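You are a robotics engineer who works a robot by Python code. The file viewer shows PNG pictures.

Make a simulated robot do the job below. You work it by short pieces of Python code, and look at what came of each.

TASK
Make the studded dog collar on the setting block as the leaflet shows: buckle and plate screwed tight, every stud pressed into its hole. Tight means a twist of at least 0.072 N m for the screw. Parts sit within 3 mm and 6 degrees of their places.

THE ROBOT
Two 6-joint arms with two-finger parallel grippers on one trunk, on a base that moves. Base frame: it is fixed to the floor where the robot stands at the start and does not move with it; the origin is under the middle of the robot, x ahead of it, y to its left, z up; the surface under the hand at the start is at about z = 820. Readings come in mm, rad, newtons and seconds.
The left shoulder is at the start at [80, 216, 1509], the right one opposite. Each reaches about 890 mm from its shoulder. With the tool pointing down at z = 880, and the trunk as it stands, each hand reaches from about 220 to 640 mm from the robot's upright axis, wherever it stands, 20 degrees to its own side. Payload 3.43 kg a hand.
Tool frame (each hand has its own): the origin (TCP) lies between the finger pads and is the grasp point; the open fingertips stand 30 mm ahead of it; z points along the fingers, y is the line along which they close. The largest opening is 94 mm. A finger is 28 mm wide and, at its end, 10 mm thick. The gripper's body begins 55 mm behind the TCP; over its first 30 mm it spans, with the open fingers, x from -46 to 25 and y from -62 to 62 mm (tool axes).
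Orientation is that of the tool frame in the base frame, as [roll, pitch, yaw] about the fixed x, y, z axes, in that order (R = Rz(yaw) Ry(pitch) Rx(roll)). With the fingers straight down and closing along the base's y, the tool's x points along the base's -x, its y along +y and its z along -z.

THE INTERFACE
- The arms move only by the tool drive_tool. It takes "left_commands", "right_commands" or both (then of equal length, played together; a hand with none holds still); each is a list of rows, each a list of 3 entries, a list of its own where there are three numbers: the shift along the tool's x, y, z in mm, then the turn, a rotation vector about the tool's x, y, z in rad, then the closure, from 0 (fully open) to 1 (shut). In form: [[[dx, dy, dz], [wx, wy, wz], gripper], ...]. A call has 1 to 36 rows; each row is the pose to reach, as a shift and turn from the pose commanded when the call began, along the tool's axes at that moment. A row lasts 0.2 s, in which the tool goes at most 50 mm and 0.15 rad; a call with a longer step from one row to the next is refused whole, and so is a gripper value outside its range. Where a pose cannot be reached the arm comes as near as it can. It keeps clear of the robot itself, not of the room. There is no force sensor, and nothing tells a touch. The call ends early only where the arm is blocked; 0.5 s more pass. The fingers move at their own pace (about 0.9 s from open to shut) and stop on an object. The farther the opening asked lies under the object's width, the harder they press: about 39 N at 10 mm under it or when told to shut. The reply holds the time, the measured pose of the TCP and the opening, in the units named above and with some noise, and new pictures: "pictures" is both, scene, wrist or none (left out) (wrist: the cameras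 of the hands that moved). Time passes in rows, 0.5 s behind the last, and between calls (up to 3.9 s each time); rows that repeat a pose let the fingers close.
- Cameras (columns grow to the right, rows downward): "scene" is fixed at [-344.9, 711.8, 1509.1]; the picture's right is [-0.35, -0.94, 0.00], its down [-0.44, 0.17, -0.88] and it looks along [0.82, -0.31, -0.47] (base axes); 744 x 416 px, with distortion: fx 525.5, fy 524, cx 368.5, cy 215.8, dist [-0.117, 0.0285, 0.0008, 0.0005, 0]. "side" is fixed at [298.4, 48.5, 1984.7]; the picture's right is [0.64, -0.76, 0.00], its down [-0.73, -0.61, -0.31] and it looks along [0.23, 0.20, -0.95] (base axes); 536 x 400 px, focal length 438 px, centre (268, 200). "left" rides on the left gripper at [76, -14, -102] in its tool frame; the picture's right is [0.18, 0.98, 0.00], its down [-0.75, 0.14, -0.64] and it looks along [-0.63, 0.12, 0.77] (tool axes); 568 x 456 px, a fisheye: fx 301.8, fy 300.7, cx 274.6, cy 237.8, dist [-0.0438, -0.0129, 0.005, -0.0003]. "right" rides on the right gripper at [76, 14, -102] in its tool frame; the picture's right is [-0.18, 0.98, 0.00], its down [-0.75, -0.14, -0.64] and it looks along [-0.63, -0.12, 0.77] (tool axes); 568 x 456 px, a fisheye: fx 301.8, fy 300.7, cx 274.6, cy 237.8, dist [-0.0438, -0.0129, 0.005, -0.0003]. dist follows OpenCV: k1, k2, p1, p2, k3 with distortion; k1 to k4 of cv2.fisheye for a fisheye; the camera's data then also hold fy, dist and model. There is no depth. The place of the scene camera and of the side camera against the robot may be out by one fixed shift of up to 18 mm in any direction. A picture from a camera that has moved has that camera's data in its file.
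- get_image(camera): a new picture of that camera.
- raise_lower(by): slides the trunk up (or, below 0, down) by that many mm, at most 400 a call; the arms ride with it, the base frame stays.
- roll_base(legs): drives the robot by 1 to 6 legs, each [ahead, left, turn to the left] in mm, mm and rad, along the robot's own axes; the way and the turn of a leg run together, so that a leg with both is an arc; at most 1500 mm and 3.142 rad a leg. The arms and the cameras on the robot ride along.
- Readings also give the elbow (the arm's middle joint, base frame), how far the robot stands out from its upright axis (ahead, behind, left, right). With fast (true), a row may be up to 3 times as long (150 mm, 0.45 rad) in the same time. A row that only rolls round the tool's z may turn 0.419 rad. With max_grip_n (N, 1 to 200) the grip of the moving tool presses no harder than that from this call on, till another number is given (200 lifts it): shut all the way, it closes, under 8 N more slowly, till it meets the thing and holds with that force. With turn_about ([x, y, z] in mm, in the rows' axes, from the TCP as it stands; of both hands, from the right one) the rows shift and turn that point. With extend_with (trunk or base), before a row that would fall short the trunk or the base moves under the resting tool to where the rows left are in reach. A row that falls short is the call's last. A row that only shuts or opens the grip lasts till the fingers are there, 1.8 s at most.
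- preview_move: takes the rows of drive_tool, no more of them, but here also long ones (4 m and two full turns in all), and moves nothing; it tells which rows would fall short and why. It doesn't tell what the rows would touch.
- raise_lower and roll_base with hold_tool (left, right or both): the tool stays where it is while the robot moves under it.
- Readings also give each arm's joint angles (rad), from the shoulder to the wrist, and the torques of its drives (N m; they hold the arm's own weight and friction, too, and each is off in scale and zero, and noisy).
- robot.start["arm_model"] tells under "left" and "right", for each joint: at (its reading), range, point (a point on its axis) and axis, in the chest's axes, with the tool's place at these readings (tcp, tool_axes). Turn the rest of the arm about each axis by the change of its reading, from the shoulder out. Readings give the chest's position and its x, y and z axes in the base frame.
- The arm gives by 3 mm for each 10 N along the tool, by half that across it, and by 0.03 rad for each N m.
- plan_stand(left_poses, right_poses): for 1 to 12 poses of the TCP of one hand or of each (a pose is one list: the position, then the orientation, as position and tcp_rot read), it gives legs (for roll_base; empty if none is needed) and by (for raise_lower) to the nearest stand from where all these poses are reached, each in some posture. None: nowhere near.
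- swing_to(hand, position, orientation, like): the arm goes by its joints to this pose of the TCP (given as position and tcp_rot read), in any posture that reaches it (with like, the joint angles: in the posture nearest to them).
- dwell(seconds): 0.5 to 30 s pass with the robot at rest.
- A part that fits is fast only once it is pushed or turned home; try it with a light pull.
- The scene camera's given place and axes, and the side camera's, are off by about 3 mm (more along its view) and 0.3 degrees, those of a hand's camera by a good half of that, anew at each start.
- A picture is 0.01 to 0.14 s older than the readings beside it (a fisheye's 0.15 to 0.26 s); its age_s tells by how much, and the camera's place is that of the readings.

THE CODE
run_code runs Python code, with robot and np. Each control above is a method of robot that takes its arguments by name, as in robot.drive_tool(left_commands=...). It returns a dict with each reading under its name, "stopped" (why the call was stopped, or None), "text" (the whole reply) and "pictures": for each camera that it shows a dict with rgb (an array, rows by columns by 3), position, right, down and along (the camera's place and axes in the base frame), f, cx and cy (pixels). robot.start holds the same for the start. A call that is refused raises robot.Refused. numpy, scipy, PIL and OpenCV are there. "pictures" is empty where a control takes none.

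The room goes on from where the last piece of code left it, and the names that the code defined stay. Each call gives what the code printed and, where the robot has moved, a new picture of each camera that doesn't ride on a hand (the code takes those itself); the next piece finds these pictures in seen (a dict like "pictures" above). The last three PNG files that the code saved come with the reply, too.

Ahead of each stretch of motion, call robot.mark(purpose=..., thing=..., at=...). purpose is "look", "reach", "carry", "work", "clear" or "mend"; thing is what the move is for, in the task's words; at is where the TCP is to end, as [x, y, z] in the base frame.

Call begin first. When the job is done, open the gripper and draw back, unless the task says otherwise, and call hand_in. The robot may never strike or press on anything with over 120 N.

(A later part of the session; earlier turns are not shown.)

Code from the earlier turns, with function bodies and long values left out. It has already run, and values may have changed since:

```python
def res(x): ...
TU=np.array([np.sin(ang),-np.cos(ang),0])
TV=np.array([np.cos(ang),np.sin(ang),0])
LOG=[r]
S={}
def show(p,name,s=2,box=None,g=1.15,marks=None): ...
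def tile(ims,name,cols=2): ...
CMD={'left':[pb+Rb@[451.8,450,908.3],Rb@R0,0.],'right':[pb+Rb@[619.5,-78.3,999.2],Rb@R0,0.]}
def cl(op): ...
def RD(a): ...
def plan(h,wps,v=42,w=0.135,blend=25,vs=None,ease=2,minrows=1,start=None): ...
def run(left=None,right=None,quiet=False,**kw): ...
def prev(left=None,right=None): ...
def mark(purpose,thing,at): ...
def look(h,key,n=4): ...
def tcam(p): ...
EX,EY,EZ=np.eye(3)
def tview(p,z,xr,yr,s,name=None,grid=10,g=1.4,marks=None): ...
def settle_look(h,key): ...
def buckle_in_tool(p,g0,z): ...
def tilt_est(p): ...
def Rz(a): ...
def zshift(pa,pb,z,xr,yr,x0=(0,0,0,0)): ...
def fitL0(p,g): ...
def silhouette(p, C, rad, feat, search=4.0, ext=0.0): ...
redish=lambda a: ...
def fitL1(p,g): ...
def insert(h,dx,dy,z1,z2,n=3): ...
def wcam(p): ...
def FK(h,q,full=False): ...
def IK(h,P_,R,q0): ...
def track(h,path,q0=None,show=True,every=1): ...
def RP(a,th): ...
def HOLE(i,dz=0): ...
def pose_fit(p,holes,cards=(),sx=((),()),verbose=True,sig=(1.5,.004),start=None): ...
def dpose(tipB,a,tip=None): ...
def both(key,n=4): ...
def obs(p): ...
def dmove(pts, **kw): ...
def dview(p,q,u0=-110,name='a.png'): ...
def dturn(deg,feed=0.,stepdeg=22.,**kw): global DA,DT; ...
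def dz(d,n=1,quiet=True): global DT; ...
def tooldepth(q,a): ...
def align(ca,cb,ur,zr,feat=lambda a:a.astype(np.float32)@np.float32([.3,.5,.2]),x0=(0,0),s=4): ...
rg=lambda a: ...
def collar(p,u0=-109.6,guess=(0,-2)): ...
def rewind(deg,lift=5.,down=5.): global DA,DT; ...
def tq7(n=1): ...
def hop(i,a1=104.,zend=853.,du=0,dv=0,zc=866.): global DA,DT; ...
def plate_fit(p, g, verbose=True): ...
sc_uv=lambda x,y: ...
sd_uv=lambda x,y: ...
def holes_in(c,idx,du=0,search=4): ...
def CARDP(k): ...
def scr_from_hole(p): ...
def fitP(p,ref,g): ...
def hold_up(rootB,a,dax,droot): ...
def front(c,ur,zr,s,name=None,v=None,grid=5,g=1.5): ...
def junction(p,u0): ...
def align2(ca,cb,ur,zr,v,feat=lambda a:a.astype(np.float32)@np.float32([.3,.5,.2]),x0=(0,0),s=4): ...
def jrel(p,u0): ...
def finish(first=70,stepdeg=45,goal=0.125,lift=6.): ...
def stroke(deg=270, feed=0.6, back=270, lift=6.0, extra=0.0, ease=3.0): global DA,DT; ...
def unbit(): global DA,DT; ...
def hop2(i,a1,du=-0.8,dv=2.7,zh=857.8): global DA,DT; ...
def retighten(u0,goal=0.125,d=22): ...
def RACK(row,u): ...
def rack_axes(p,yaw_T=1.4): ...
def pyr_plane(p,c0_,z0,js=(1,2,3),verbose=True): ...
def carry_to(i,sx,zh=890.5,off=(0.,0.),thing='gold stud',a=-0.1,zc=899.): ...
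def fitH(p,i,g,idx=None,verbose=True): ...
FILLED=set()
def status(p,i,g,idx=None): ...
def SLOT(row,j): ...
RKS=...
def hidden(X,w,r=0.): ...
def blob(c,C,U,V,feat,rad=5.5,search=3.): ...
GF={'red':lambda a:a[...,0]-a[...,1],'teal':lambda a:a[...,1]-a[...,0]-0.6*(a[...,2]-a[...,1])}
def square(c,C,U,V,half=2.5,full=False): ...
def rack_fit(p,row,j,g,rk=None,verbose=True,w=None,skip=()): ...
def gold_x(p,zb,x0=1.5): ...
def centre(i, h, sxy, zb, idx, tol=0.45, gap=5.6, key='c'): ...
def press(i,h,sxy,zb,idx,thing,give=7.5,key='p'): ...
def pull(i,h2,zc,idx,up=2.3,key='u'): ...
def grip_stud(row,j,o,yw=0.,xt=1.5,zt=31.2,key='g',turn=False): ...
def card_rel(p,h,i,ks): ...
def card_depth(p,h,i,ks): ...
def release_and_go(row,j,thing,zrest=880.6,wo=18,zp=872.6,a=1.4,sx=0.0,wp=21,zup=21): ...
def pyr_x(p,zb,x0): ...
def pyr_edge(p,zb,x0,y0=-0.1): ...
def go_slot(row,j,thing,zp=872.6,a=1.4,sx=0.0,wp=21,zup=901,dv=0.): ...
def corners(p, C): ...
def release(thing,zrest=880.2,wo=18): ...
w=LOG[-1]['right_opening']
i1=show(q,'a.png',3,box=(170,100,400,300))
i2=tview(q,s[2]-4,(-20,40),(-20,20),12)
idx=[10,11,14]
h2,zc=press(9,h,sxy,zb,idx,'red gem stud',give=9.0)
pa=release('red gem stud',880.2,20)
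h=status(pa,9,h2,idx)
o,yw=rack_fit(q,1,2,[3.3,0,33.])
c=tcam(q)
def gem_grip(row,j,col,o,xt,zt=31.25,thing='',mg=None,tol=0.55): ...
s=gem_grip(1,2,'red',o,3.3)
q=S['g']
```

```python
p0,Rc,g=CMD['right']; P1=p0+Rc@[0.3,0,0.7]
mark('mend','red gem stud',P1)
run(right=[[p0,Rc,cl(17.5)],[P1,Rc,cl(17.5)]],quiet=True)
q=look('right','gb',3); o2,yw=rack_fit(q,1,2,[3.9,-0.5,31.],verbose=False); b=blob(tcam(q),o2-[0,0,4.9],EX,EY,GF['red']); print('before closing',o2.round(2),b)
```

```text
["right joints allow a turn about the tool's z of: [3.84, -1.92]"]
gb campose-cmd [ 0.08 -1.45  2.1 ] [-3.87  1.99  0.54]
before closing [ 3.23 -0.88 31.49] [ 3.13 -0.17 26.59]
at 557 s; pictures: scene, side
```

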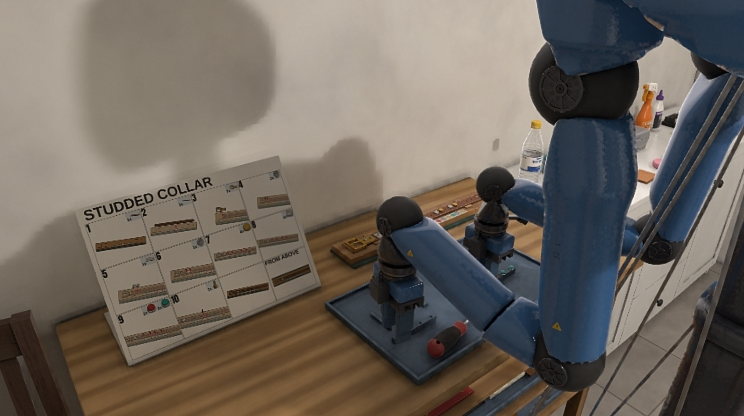

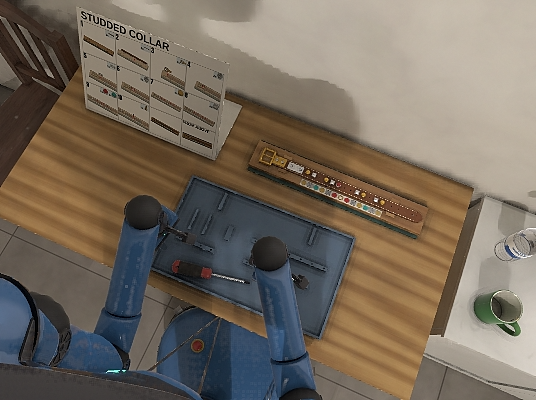

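```python
p0,Rc,g=CMD['right']; P1=p0+Rc@[0.,-0.1,0.8]
run(right=[[P1,Rc,g]],quiet=True)
q=look('right','gb',3); o2,yw=rack_fit(q,1,2,[3.3,-0.5,30.8],verbose=False); b=blob(tcam(q),o2-[0,0,4.9],EX,EY,GF['red']); print('before closing',o2.round(2),b)
assert 30.2<o2[2]<31.1 and abs(b[1]-0.15)<0.7
run(right=[[P1,Rc,1.0]],quiet=True,max_grip_n=28)
q=settle_look('right','g'); w=LOG[-1]['right_opening']
s,yw=rack_fit(q,1,2,[3.3,-0.5,30.8],skip=[(1,2)]); print('opening',w,LOG[-1]['right_joint torques'])
tile([show(q,'a.png',3,box=(170,100,400,300)),tview(q,s[2]-4,(-20,40),(-20,20),12)],'a.png')
```

```text
["right joints allow a turn about the tool's z of: [3.84, -1.92]"]
gb campose-cmd [-0.18 -1.36  2.7 ] [-3.72  2.03  0.63]
before closing [ 3.4  -0.66 31.33] [ 3.3   0.22 26.43]
Traceback (most recent call last):
  File "code202", line 5, in <module>
    assert 30.2<o2[2]<31.1 and abs(b[1]-0.15)<0.7
           ^^^^^^^^^^^^^^^^^^^^^^^^^^^^^^^^^^^^^^
AssertionError
at 558 s; pictures: scene, side
```

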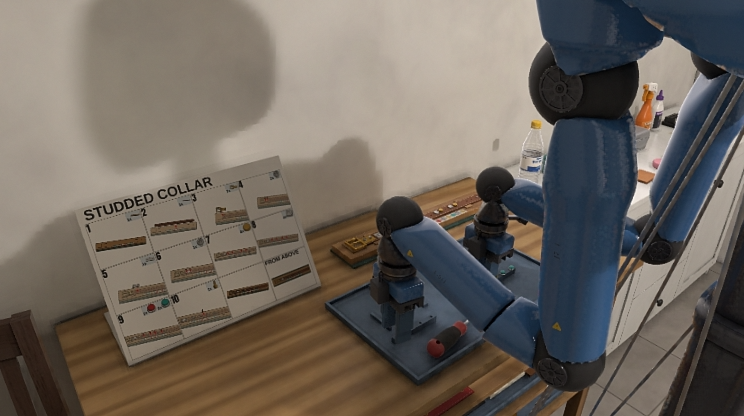

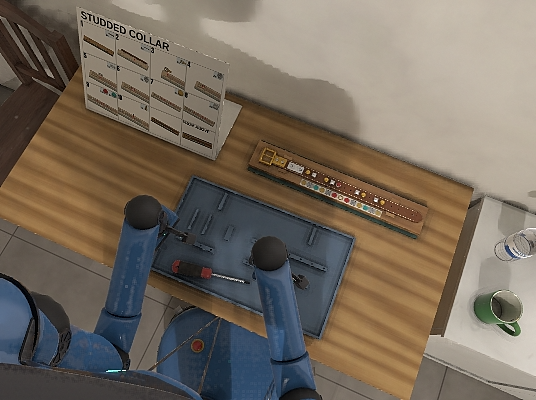

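```python
p0,Rc,g=CMD['right']; P1=p0+Rc@[0.,0.0,0.55]
run(right=[[P1,Rc,g],[P1,Rc,1.0]],quiet=True,max_grip_n=28)
q=settle_look('right','g'); w=LOG[-1]['right_opening']
s,yw=rack_fit(q,1,2,[3.3,-0.5,30.8],skip=[(1,2)]); print('opening',w,LOG[-1]['right_joint torques'])
tile([show(q,'a.png',3,box=(170,100,400,300)),tview(q,s[2]-4,(-20,40),(-20,20),12)],'a.png')
```

```text
["right joints allow a turn about the tool's z of: [3.84, -1.92]"]
g campose-cmd [-0.99 -0.55  2.57] [-2.24  0.8   2.36]
rackfit [ 3.41 -0.4  30.61] yaw 0.9 tilt [ 1.3 -1.6] [((0, 1), [0.1, 0.0]), ((0, 2), [0.0, 0.0]), ((0, 3), [-0.0, -0.0]), ((0, 4), [0.0, 0.0]), ((0, 5), [0.0, -0.1]), ((1, 4), [-1.4, 0.5])]
opening 11.4 [2.94, 12.95, 0.75, 9.67, -0.01, -0.16, -0.22]
at 560 s; pictures: scene, side, a.png
```

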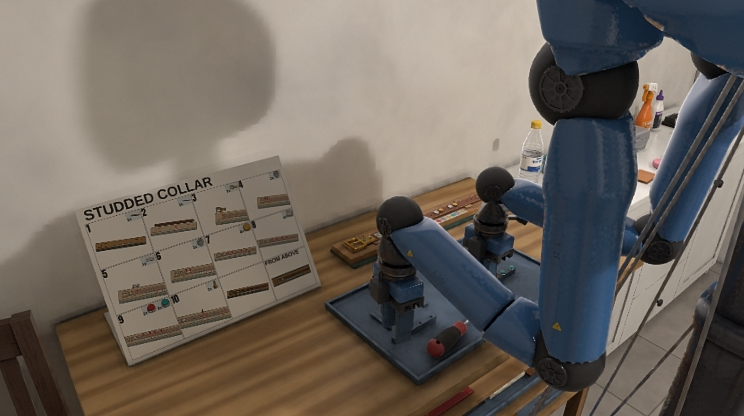

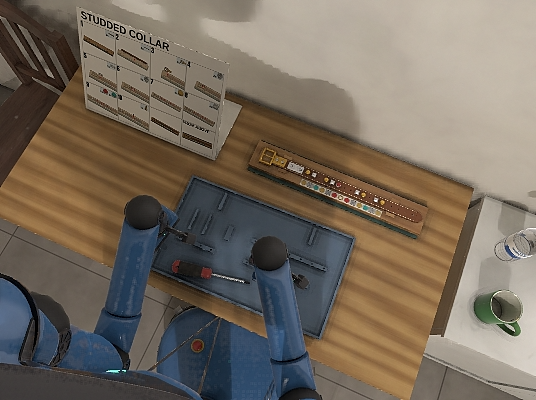

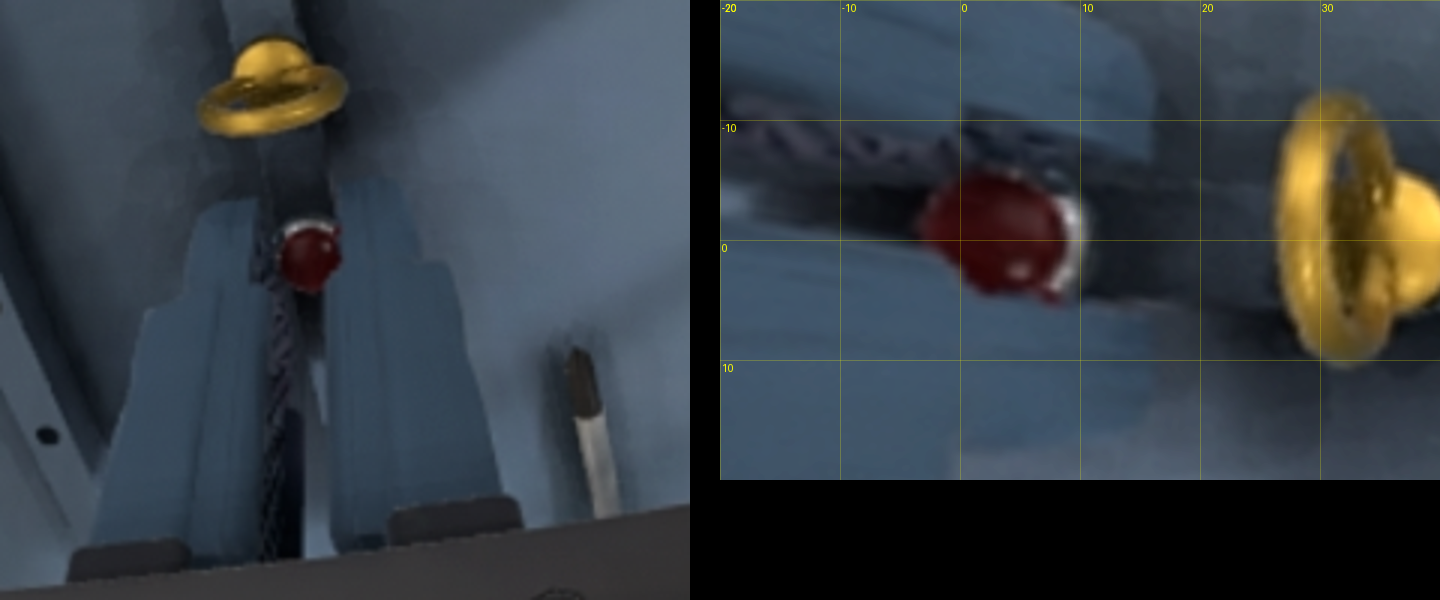

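```python
RKS[(1,2)]=None
carry_to(11,s[0],zh=887.2,off=(0.4,1.3),thing='red gem stud',zc=903)
q=settle_look('right','h11'); idx=[14,17]
h=status(q,11,[s[0],-0.1,37.],idx); print(card_depth(q,h,11,[1,3,4,6]))
c=tcam(q); print('pyr12',square(c,h+[18,0,-4],EX,EY,2.0),pyr_edge(q,h[2],h[0]+18,h[1]))
tile([show(q,'a.png',1.5),tview(q,s[2]-4,(-20,40),(-20,20),12)],'a.png')
```

```text
preview 14 rows: every row is in reach
right t 562.8 cmd [100.79 757.7  887.2 ] err [-0.23  1.    0.8 ] mrad [0.59 1.   3.07] open 11.4 q [-0.141, 0.686, 0.0, 0.927, 0.002, -1.613, -1.431] tq [3.47, 29.38, 0.96, 9.3, -0.06, -0.05, -0.38] chest 1373.1 
["right joints allow a turn about the tool's z of: [4.363, -1.571]"]
h11 campose-cmd [-0.53 -0.37  1.79] [1.26 2.33 0.75]
hole [ 3.05  0.76 37.57] yaw 4.3 cmd z 887.2 read z 887.7 tq [3.69, 29.11, 1.3, 10.39, -0.05, -0.1, -0.24] open 11.4
(array([ 3.39,  1.38, 41.95]), np.float64(4.3), np.float64(0.11))
pyr12 [21.    0.65 33.57] (np.float64(21.05), -3)
at 563 s; pictures: scene, side, a.png
```

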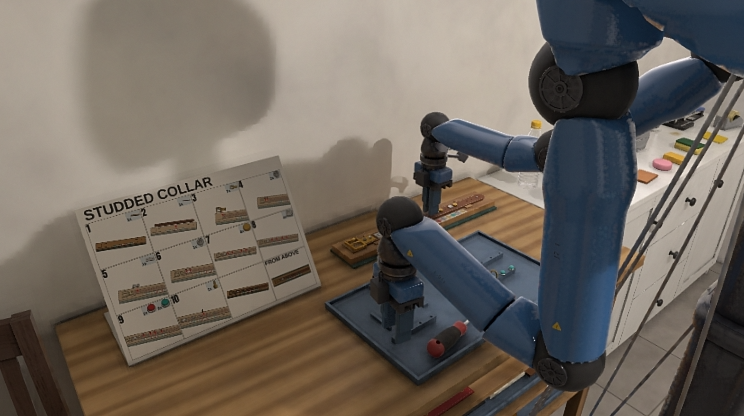

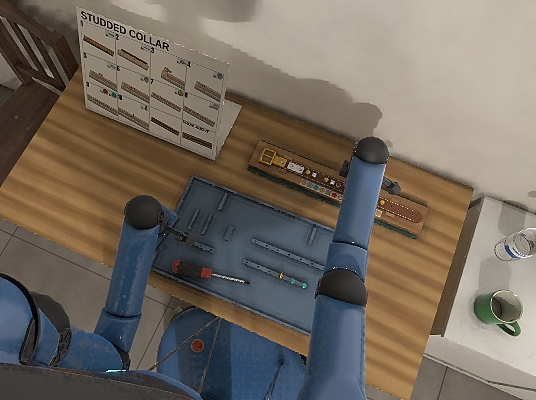

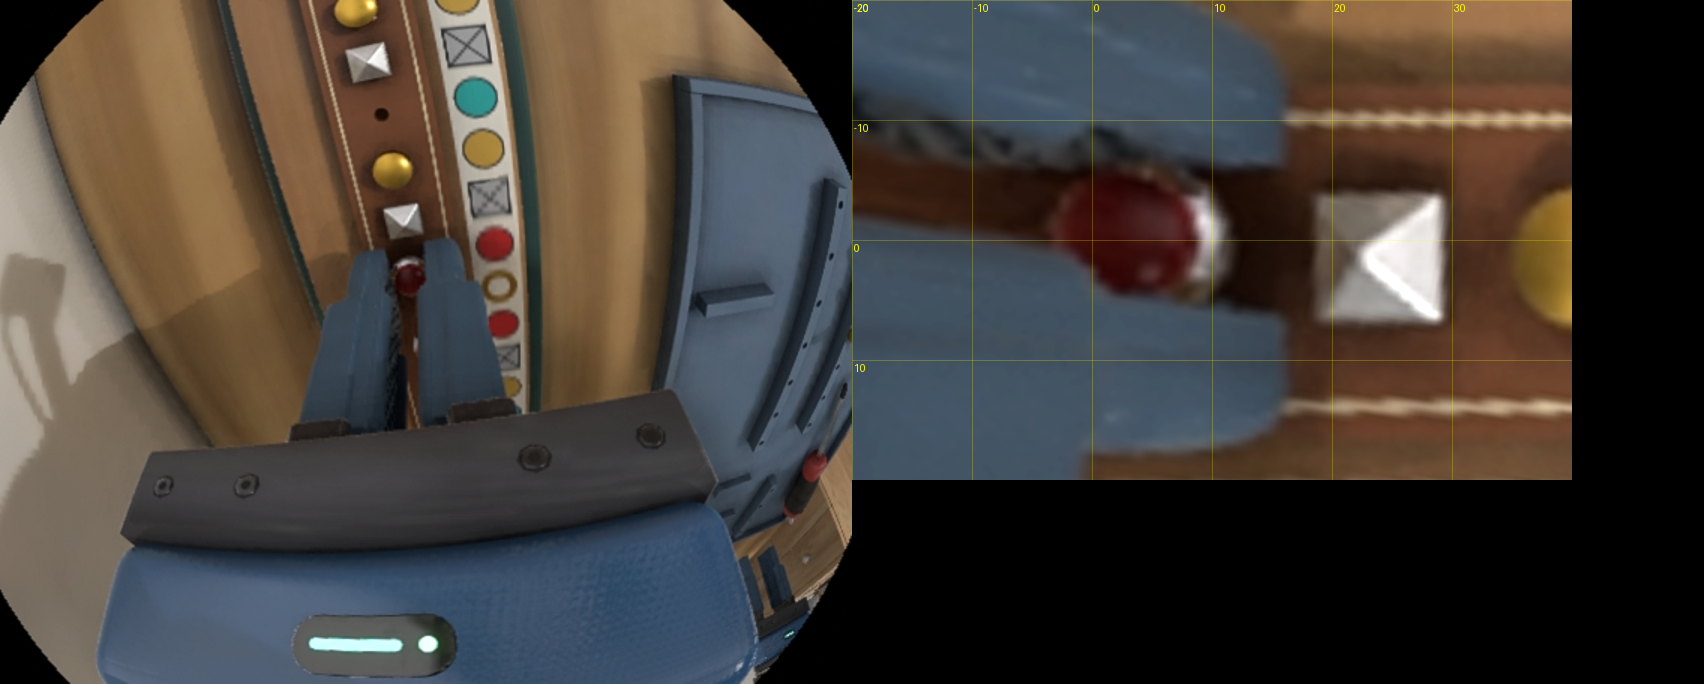

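```python
h=np.array([3.3,1.05,37.1]); sxy=np.array([3.45,-0.1]); zb=s[2]-0.3
h2,zc=press(11,h,sxy,zb,idx,'red gem stud',give=9.5)
q=S['pb']; print(card_depth(q,h2,11,[1,3,4,6]),square(tcam(q),h2+[18,0,-4],EX,EY,2.0))
tile([show(q,'a.png',3,box=(170,100,400,300)),tview(q,s[2]-4,(-20,40),(-20,20),12)],'a.png')
```

```text
["right joints allow a turn about the tool's z of: [4.363, -1.571]"]
pa campose-cmd [-0.25  0.61  2.76] [2.19 1.85 0.56]
hole [ 2.9  -0.22 32.77] yaw 4.2 cmd z 879.6 read z 880.4 tq [2.96, 28.17, 1.12, 9.59, -0.13, -0.01, -0.21] open 11.4
Traceback (most recent call last):
  File "code205", line 3, in <module>
    h2,zc=press(11,h,sxy,zb,idx,'red gem stud',give=9.5)
          ~~~~~^^^^^^^^^^^^^^^^^^^^^^^^^^^^^^^^^^^^^^^^^
  File "code158", line 23, in press
    assert h1[2]<zb+2.2,'not in the hole'
           ^^^^^^^^^^^^
AssertionError: not in the hole
at 564 s; pictures: scene, side
```

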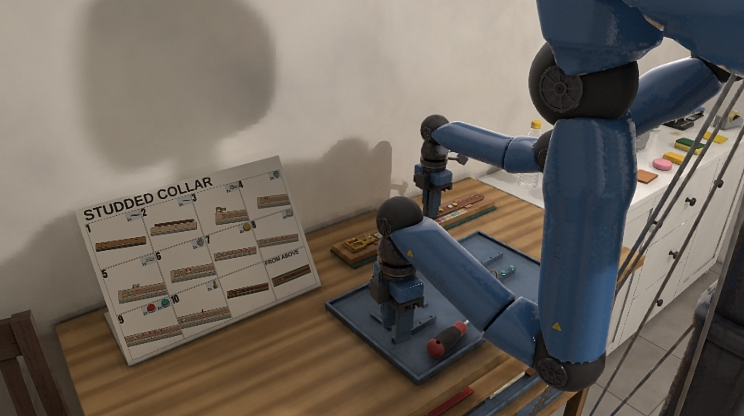

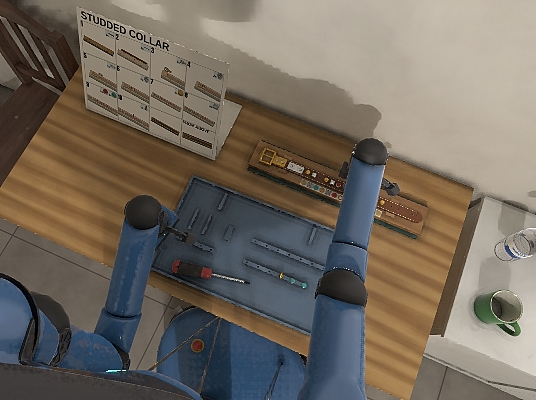

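```python
q=look('right','pa2'); h1=status(q,11,[3.3,-0.1,31.],idx); print(card_depth(q,h1,11,[1,3,4,6]),square(tcam(q),h1+[18,0,-4],EX,EY,2.0))
h1=status(q,11,[3.3,-0.1,31.],[14]); 
tile([show(q,'a.png',1.5),tview(q,s[2]-4,(-20,80),(-20,20),9)],'a.png')
```

```text
pa2 campose-cmd [-0.25  0.61  2.76] [2.19 1.85 0.56]
hole [ 2.9  -0.22 32.77] yaw 4.2 cmd z 879.6 read z 880.4 tq [2.96, 28.17, 1.12, 9.59, -0.13, -0.01, -0.21] open 11.4
(array([ 3.24,  0.44, 37.39]), np.float64(3.9), np.float64(0.09)) [20.87 -0.3  28.77]
hole [ 2.9  -0.22 32.77] yaw 4.2 cmd z 879.6 read z 880.4 tq [2.96, 28.17, 1.12, 9.59, -0.13, -0.01, -0.21] open 11.4
at 564 s; pictures: a.png
```

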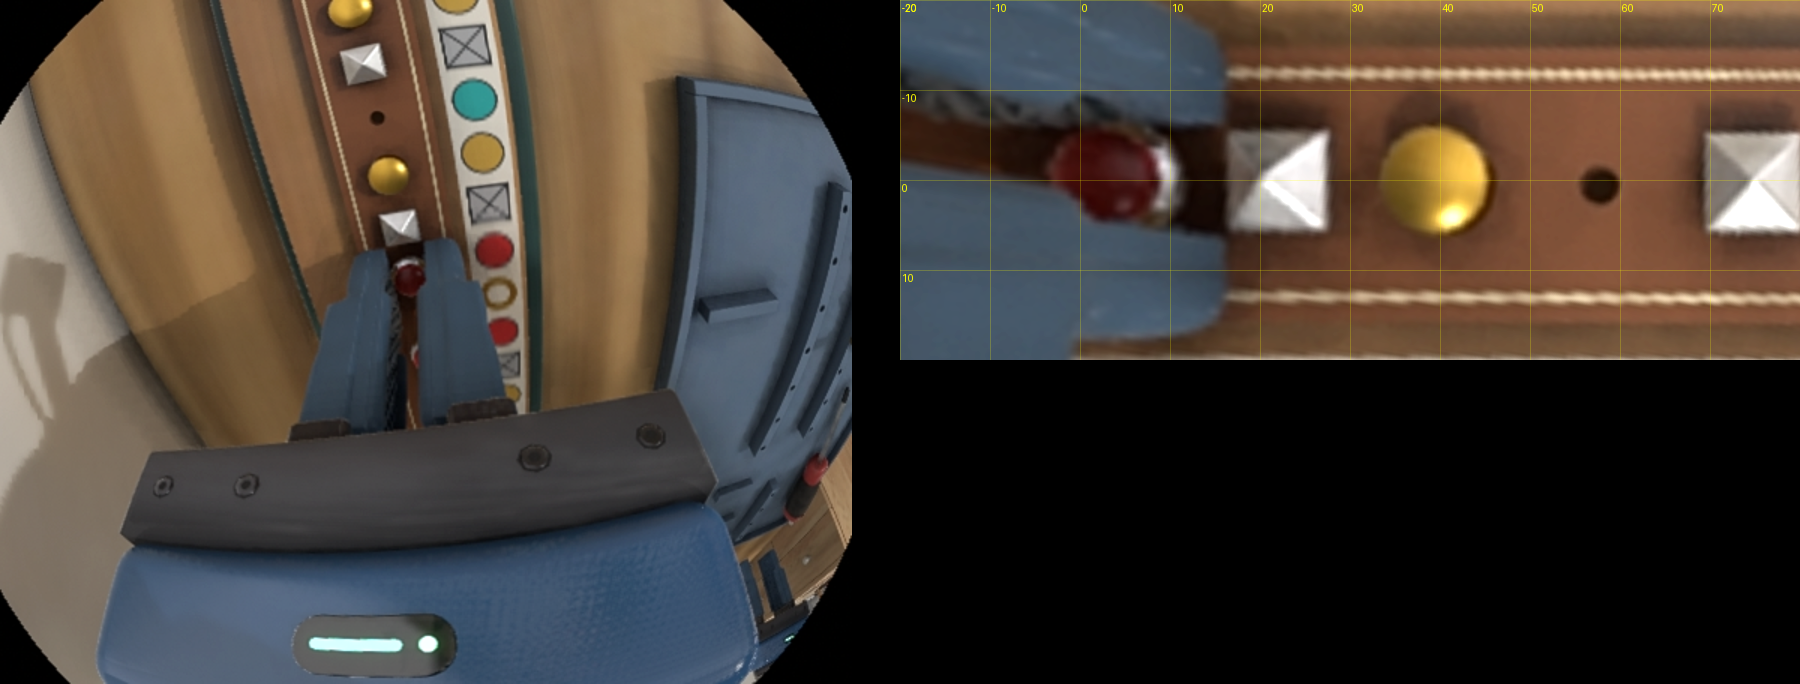

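```python
p0,Rc,g=CMD['right']
run(right=[[p0+Rc@[-0.1,0,z],Rc,g] for z in(2.,5.5,8.7)],quiet=True)
q=look('right','pb'); h2=status(q,11,[3.3,-0.1,30.5],idx); print(card_depth(q,h2,11,[1,3,4,6]),square(tcam(q),h2+[18,0,-4],EX,EY,2.0))
tile([show(q,'a.png',3,box=(170,100,400,300)),tview(q,s[2]-4,(-20,40),(-20,20),12)],'a.png')
```

```text
["right joints allow a turn about the tool's z of: [4.363, -1.571]"]
pb campose-cmd [-0.7  -1.6   8.77] [4.23 0.28 2.18]
hole [ 3.3  -0.11 30.17] yaw 4.3 cmd z 870.9 read z 878.3 tq [2.5, 20.24, 0.87, 5.17, 0.33, 0.53, -0.26] open 11.4
(array([ 3.71,  0.51, 34.43]), np.float64(4.6), np.float64(0.14)) [21.29 -0.26 26.17]
at 565 s; pictures: scene, side, a.png
```

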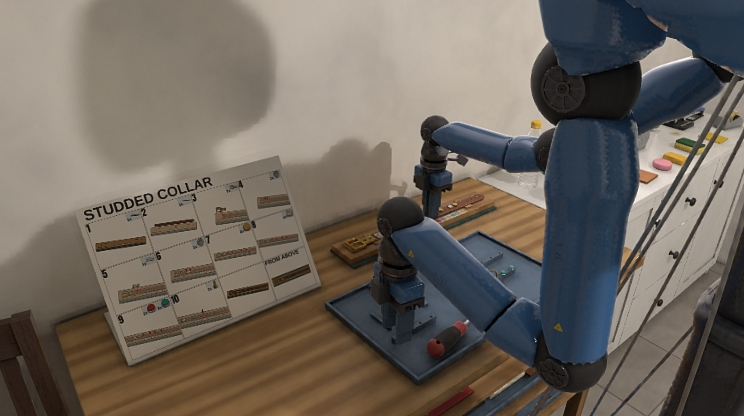

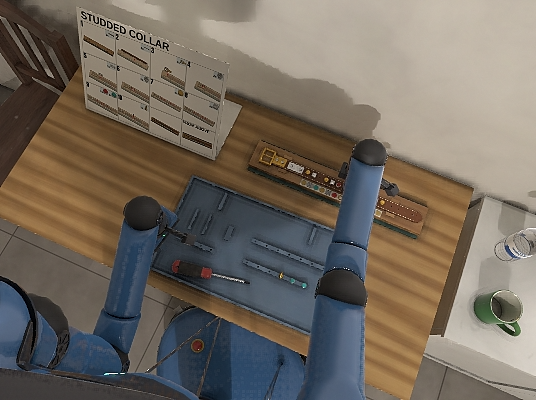

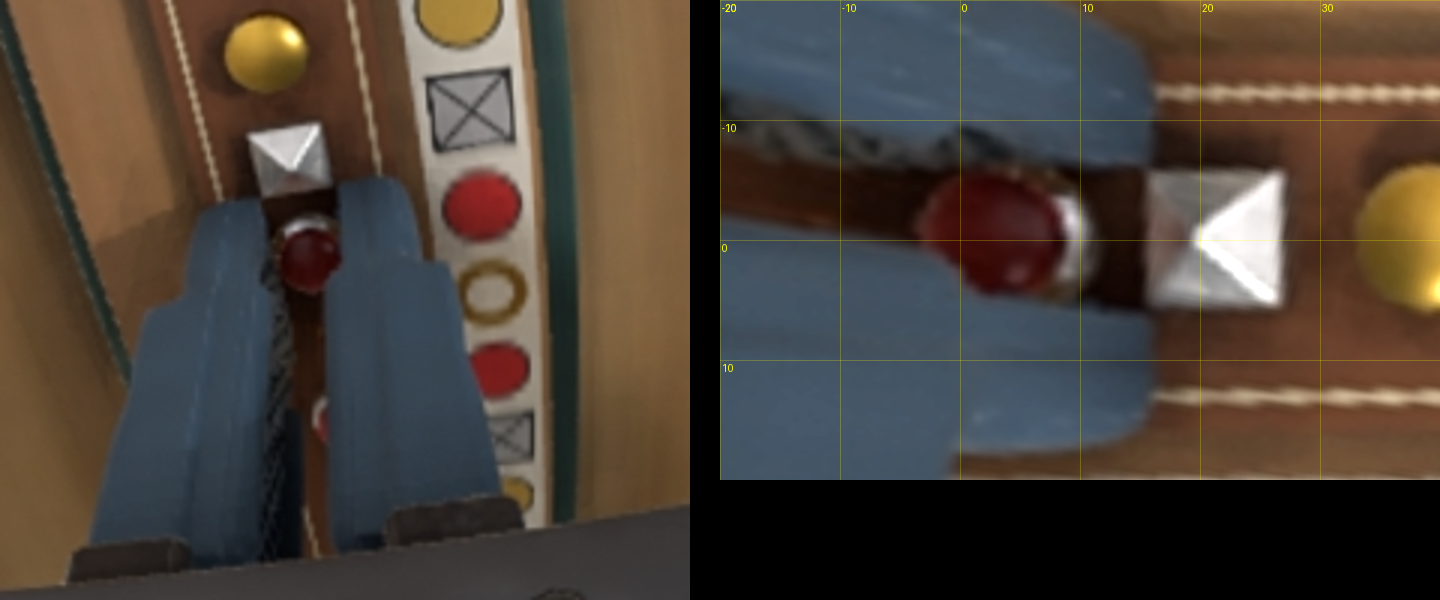

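```python
def top_press(thing,i,idx,x,zrest=880.0,wo=16.5,zup=890.5,zp=877.0,lift_first=True):
    p0,Rc,g=CMD['right']; P=lambda z:np.r_[p0[:2],z]
    mark('work',thing,P(886))
    rows=[[P((p0[2]+zrest)/2),Rc,g],[P(zrest),Rc,g]] if lift_first else []
    rows+=[[P(zrest),Rc,cl(wo)],[P((zrest+zup)/2),Rc,cl(wo)],[P(zup),Rc,cl(wo)],[P(zup),Rc,1.0]]
    run(right=rows,quiet=True)
    q=look('right','tpa',2); h=status(q,i,[x,0,40.5],idx); assert LOG[-1]['right_opening']<1.5
    d=Rc@[0,0.7*(h[1]+0.1),0]
    run(right=[[P(z)+d,Rc,1.0] for z in(887,884,880.5,zp)],quiet=True)
    q=look('right','tpb'); return status(q,i,[x,0,36.5],idx)
h3=top_press('red gem stud',11,idx,3.3); q=S['tpb']; print(card_depth(q,h3,11,[1,3,4,6]))
show(q,'a.png',3,box=(170,100,400,300))
```

```text
["right joints allow a turn about the tool's z of: [4.363, -1.571]"]
tpa campose-cmd [-0.48  0.17  0.8 ] [-0.02  1.37 -0.55]
hole [ 3.31 -0.12 39.84] yaw 3.8 cmd z 890.5 read z 890.2 tq [2.79, 29.29, 0.86, 9.83, -0.02, -0.13, -0.23] open 0.5
["right joints allow a turn about the tool's z of: [4.363, -1.571]"]
tpb campose-cmd [-0.6   0.25 11.13] [ 4.47 -0.51  1.29]
hole [ 3.31 -0.1  36.4 ] yaw 3.3 cmd z 877.0 read z 887.1 tq [2.03, 17.63, 1.51, 3.28, 0.18, 1.16, -0.3] open 0.5
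(array([ 3.64,  0.57, 40.81]), np.float64(3.0), np.float64(0.1))
at 569 s; pictures: scene, side, a.png
```

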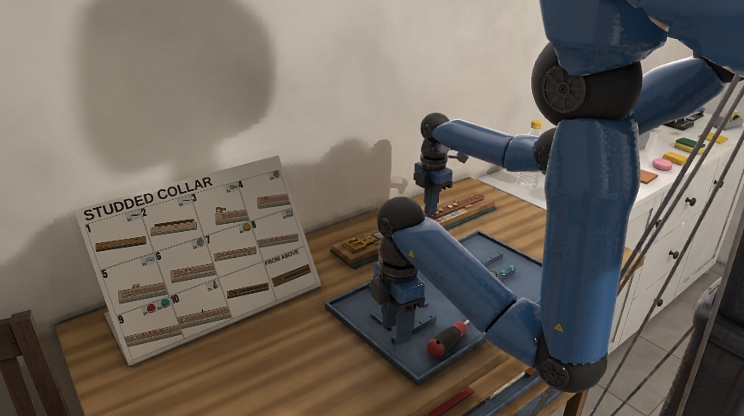

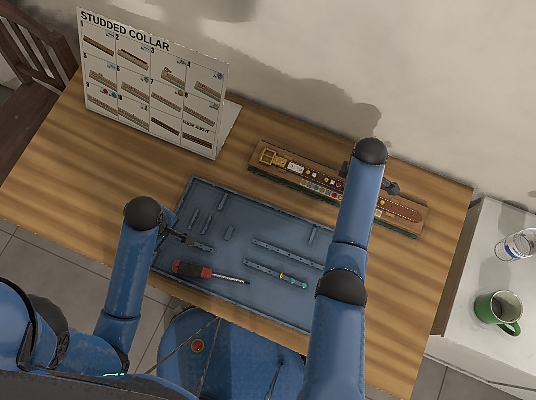

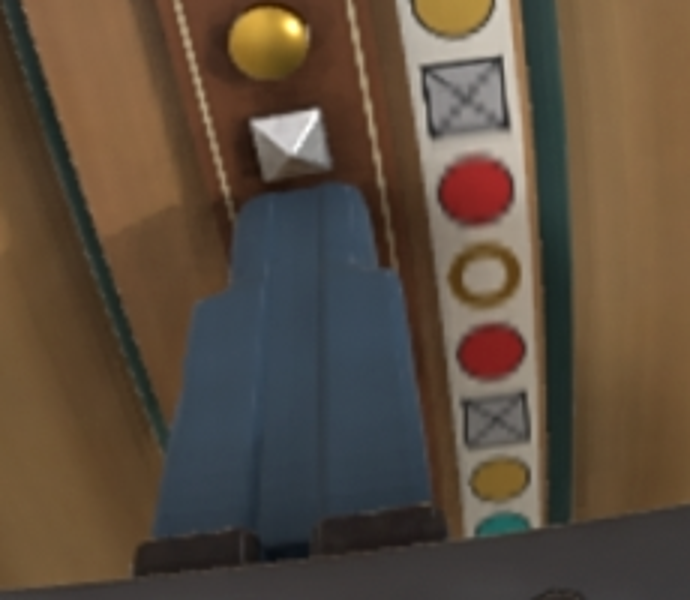

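```python
FILLED.add(11)
p0,Rc,g=CMD['right']; P=lambda z,dx=0:np.r_[(p0+Rc@[dx,dx*0.004,0])[:2],z]
mark('work','red gem stud',P(886,-29.8))
pl=plan('right',[(P(892),None,None),(P(892,-29.8),None,None),(P(887,-29.8),None,None)],blend=[3,3],vs=[7,14,5])
run(right=pl+[[P(z,-29.8),Rc,1.0] for z in(883.5,880.5,877.7)],quiet=True)
q=look('right','tp9'); h3=status(q,9,[-3.3,0,36.5],[10,14]); print(card_depth(q,h3,9,[-1,1,3]))
i1=show(q,'a.png',3,box=(170,100,400,300))
p0,Rc,g=CMD['right']
def go_slot2(row,j,thing,zp=872.6,a=1.4,sx=0.0,wp=21,zup=901,dv=0.,zo=890.):
    p0,Rc,g=CMD['right']; s=SLOT(row,j)-sx*TU+dv*TV
    mark('reach',thing,s+[0,0,31])
    pl=plan('right',[(np.r_[p0[:2],zo],None,None),(np.r_[p0[:2],zup],None,None),(s+[0,0,61],RD(a),cl(wp)),(np.r_[s[:2],zp],RD(a),cl(wp))],blend=[2,7,9],vs=[9,13,42,12])
    rr=prev(right=pl); assert 'every row' in rr['text']
    run(right=pl)
go_slot2(1,4,'teal gem stud',sx=1.2,dv=1.5,zp=871.8)
q=settle_look('right','r14'); o,yw=rack_fit(q,1,4,[1.5,0,32.5]); c=tcam(q)
print(blob(c,o-[0,0,4.9],EX,EY,GF['teal']))
tile([i1,show(q,'a.png',1.5),tview(q,o[2]-4,(-20,50),(-20,20),12)],'a.png')
```

```text
["right joints allow a turn about the tool's z of: [4.363, -1.571]"]
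tp9 campose-cmd [-0.44 -0.69  9.88] [ 2.9   0.44 -1.71]
hole [-3.35 -0.58 36.08] yaw 2.9 cmd z 877.7 read z 886.2 tq [2.39, 20.34, 0.49, 4.44, 0.24, 1.01, -0.31] open 0.5
(array([-2.76,  0.17, 41.42]), np.float64(1.0), np.float64(0.07))
preview 13 rows: every row is in reach
right t 574.4 cmd [ 48.89 469.68 871.8 ] err [ 1.61 -1.03  0.7 ] mrad [-4.66  2.89 -2.1 ] open 21.0 q [-0.435, -0.101, 0.0, 2.005, 0.005, -1.906, -1.159] tq [2.82, 10.94, 0.94, 10.53, -0.05, 0.0, -0.22] chest 1372.8 
["right joints allow a turn about the tool's z of: [4.014, -1.745]"]
r14 campose-cmd [-0.5  -1.79  2.46] [-4.17  5.33 -1.78]
rackfit [ 1.98 -0.07 32.9 ] yaw -2.8 tilt [ 5.8 -1.8] [((0, 3), [0.5, 0.1]), ((0, 4), [0.4, 0.1]), ((0, 5), [0.1, -0.0]), ((0, 6), [-0.1, -0.4]), ((1, 2), [-0.3, 0.0]), ((1, 4), [-0.9, 0.7]), ((1, 5), [-0.5, -0.3])]
[ 2.27  0.46 28.  ]
at 575 s; pictures: scene, side, a.png
```

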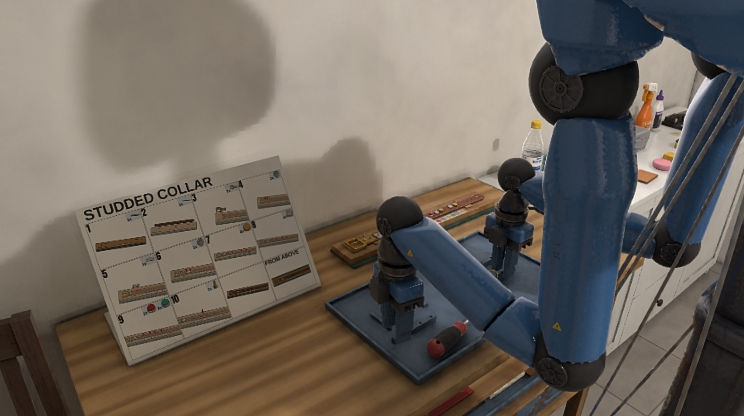

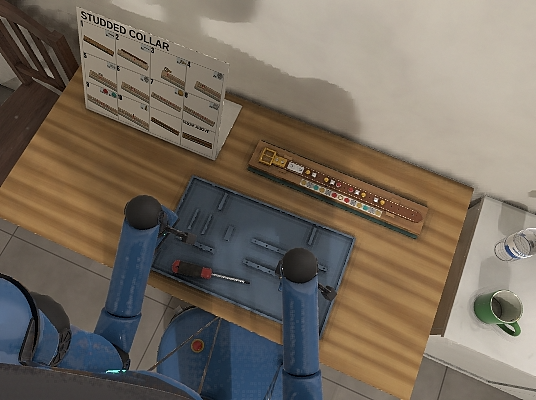

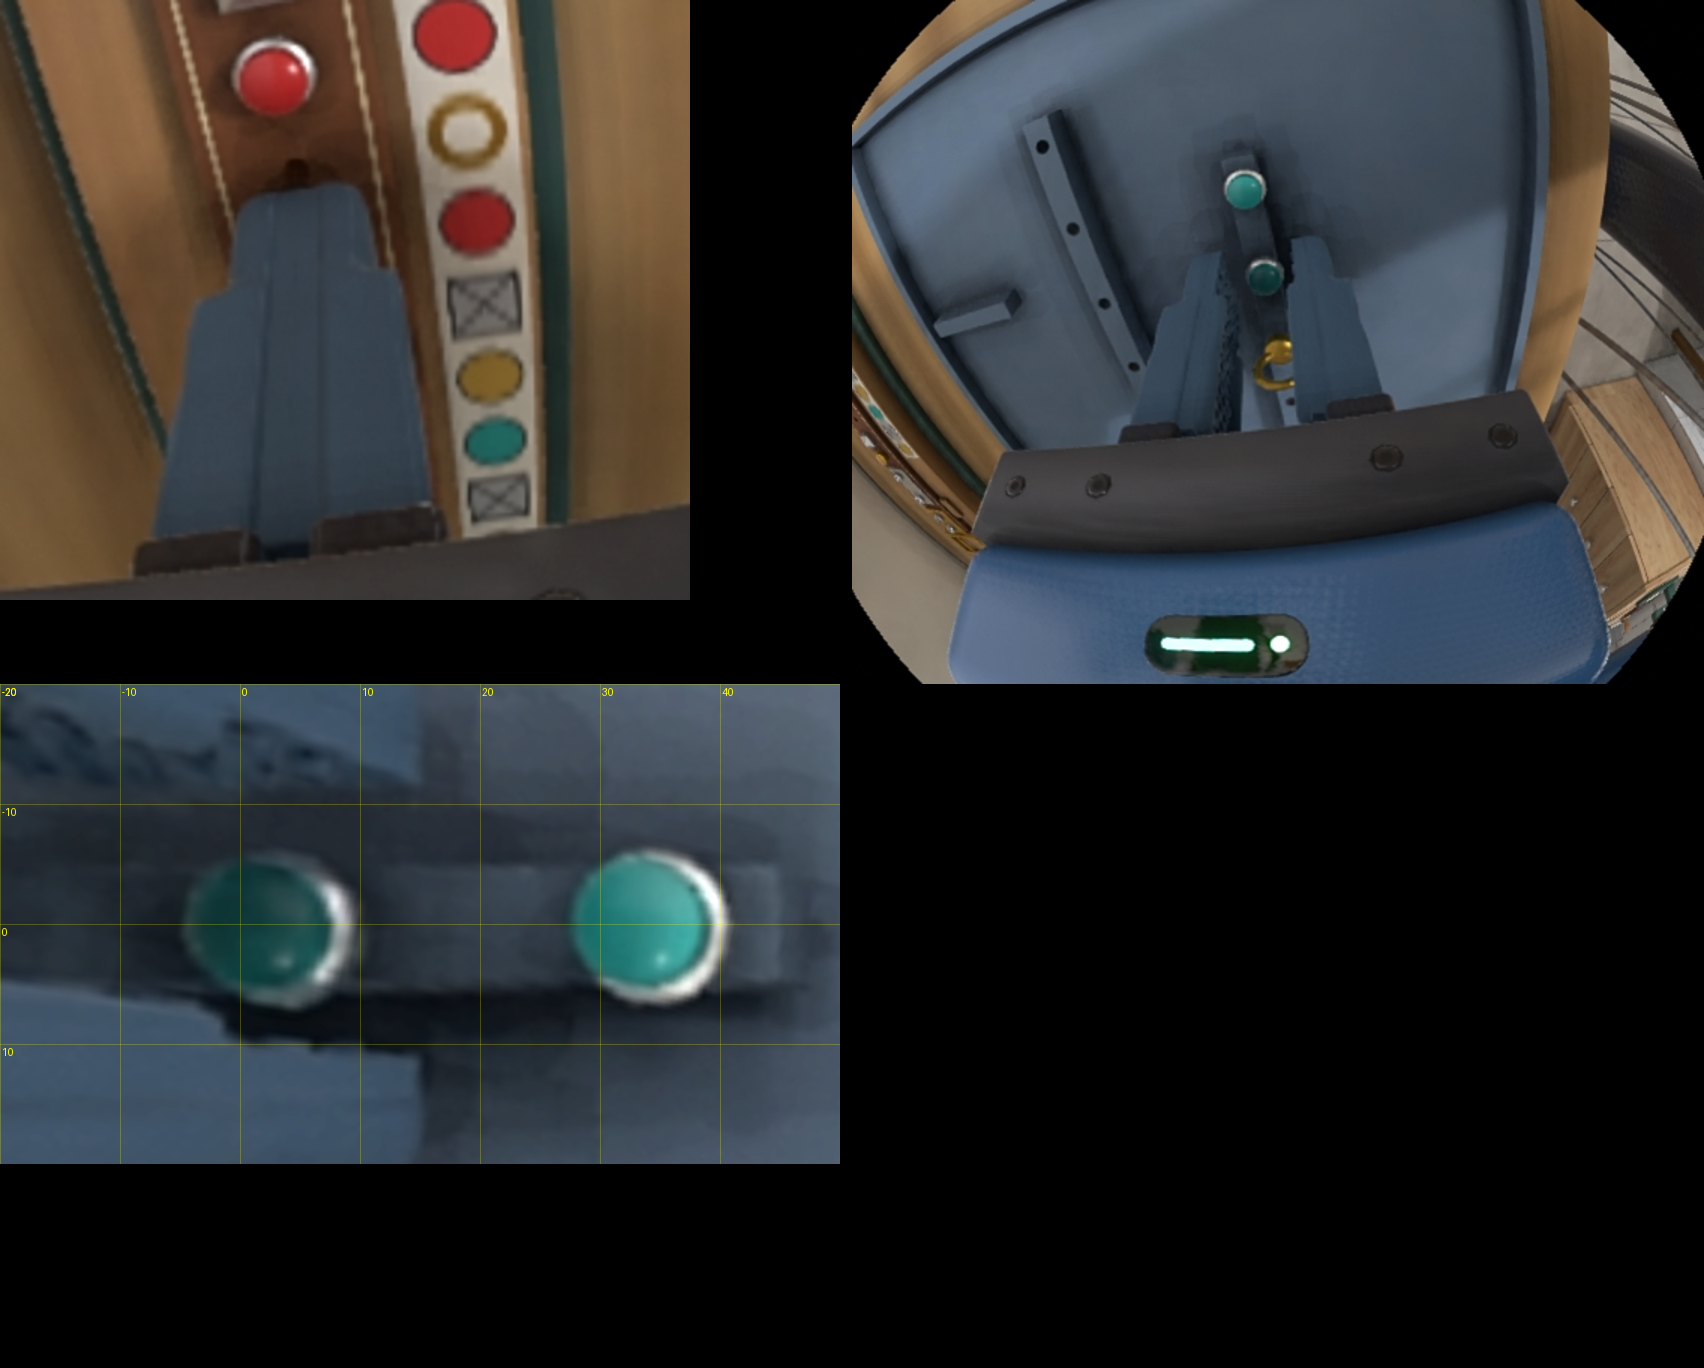

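```python
def gem_meas(row,j,col,g):
    q=look('right','gb',3); o2,yw=rack_fit(q,row,j,g,verbose=False); b=blob(tcam(q),o2-[0,0,4.9],EX,EY,GF[col]); print('before closing',o2.round(2),b); return o2,b
p0,Rc,g=CMD['right']; P1=p0+Rc@[0.2,0.5,2.0]
run(right=[[P1,Rc,cl(18)],[P1,Rc,cl(18)]],quiet=True)
o2,b=gem_meas(1,4,'teal',[1.9,-0.5,31.])
if 30.5<o2[2]<31.1 and abs(b[1]-0.15)<0.5 and 1.2<b[0]<2.6:
    run(right=[[P1,Rc,1.0]],quiet=True,max_grip_n=28)
    q=settle_look('right','g'); w=LOG[-1]['right_opening']
    s,yw=rack_fit(q,1,4,[1.9,-0.5,30.9],skip=[(1,4)]); print('opening',w,LOG[-1]['right_joint torques'])
    tile([show(q,'a.png',3,box=(170,100,400,300)),tview(q,s[2]-4,(-20,40),(-20,20),12)],'a.png')
```

```text
["right joints allow a turn about the tool's z of: [4.014, -1.745]"]
gb campose-cmd [ 0.11 -0.37  1.96] [-2.71  2.58 -1.67]
before closing [ 1.72 -0.51 31.2 ] [ 2.12  0.69 26.3 ]
at 576 s; pictures: scene, side
```

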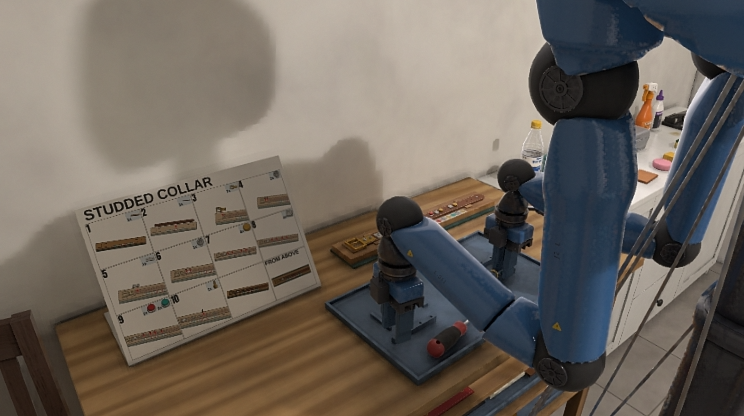

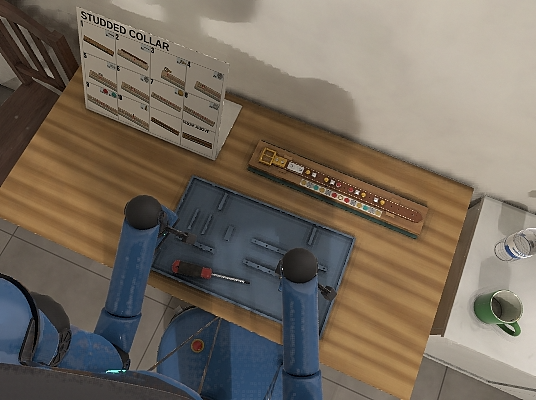

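```python
p0,Rc,g=CMD['right']; P1=p0+Rc@[0.0,0.35,0.4]
run(right=[[P1,Rc,g],[P1,Rc,1.0]],quiet=True,max_grip_n=28)
q=settle_look('right','g'); w=LOG[-1]['right_opening']
s,yw=rack_fit(q,1,4,[1.9,-0.5,30.9],skip=[(1,4)]); print('opening',w,LOG[-1]['right_joint torques'], blob(tcam(q),s+[32,0,-4.9],EX,EY,GF['teal']))
tile([show(q,'a.png',3,box=(170,100,400,300)),tview(q,s[2]-4,(-20,40),(-20,20),12)],'a.png')
```

```text
["right joints allow a turn about the tool's z of: [4.014, -1.745]"]
g campose-cmd [0.09 0.14 1.94] [-3.33  2.32 -1.78]
rackfit [ 1.62 -0.54 30.78] yaw -2.0 tilt [ 2.8 -1.5] [((0, 3), [0.0, 0.1]), ((0, 4), [0.0, -0.0]), ((0, 5), [0.0, -0.0]), ((0, 6), [-0.0, -0.1]), ((1, 5), [-1.2, 0.1])]
opening 11.5 [3.22, 11.22, 0.71, 9.93, -0.19, -0.03, -0.23] [33.49 -0.05 25.88]
at 577 s; pictures: scene, side, a.png
```

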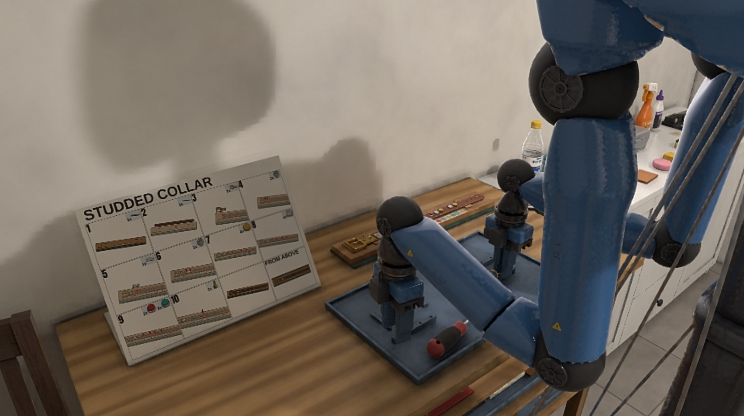

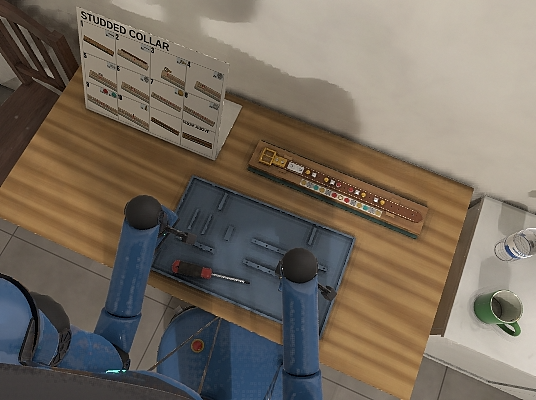

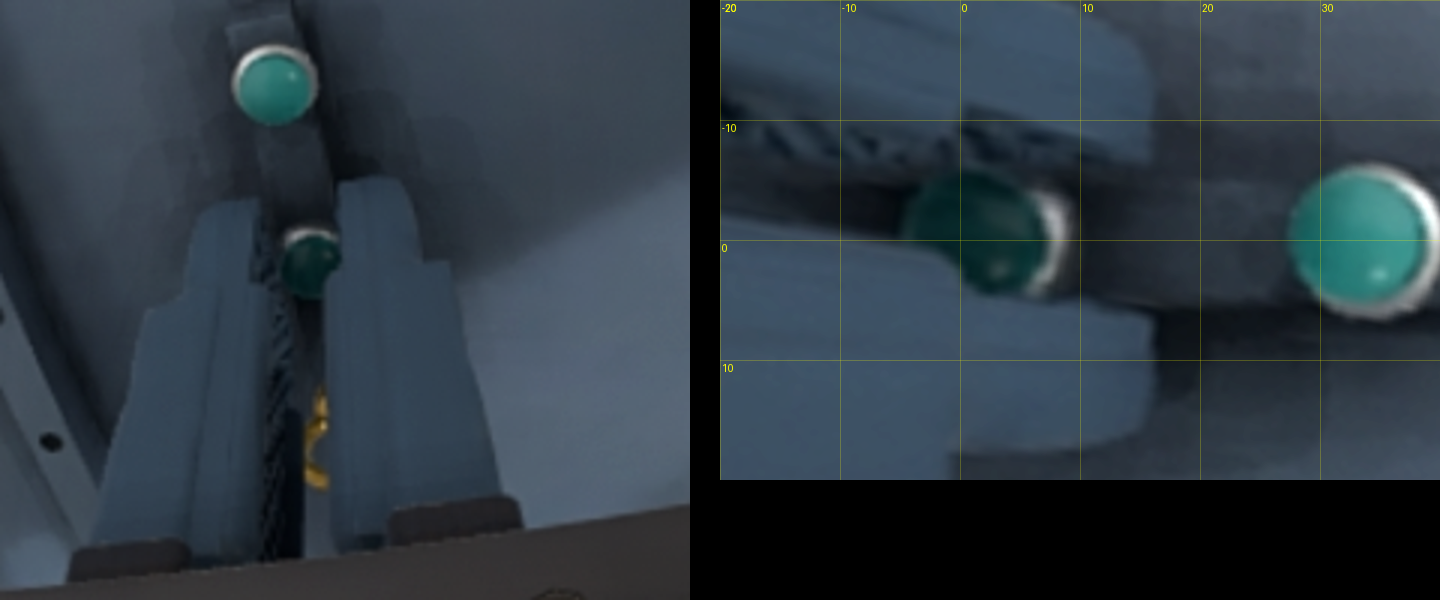

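```python
RKS[(1,4)]=None
carry_to(14,1.7,zh=887.2,off=(0.4,1.1),thing='teal gem stud',zc=901)
q=settle_look('right','h14'); idx=[17,18,19]
h=status(q,14,[1.7,-0.1,37.],idx); print(card_depth(q,h,14,[4,6]))
c=tcam(q); print('pyr15',square(c,h+[18,0,-4],EX,EY,2.0),pyr_edge(q,h[2],h[0]+18,h[1]))
tile([show(q,'a.png',1.5),tview(q,s[2]-4,(-20,40),(-20,20),12)],'a.png')
```

```text
preview 13 rows: every row is in reach
right t 579.9 cmd [156.5 757.5 887.2] err [-1.25  0.45  0.6 ] mrad [-2.6  -1.99 -1.93] open 11.5 q [-0.045, 0.672, 0.0, 0.951, -0.002, -1.627, -1.524] tq [3.28, 28.96, 1.06, 10.19, -0.07, -0.2, -0.21] chest 1372.8 
["right joints allow a turn about the tool's z of: [4.538, -1.396]"]
h14 campose-cmd [-1.09 -0.26  1.79] [-4.54 -0.67 -1.04]
hole [ 1.71  1.3  37.32] yaw 1.5 cmd z 887.2 read z 888.1 tq [3.3, 28.66, 0.78, 9.99, -0.05, -0.16, -0.24] open 11.5
(array([ 2.09,  2.06, 42.41]), np.float64(0.5), np.float64(0.0))
pyr15 [19.76  1.16 33.32] (np.float64(19.81), -13)
at 580 s; pictures: scene, side, a.png
```

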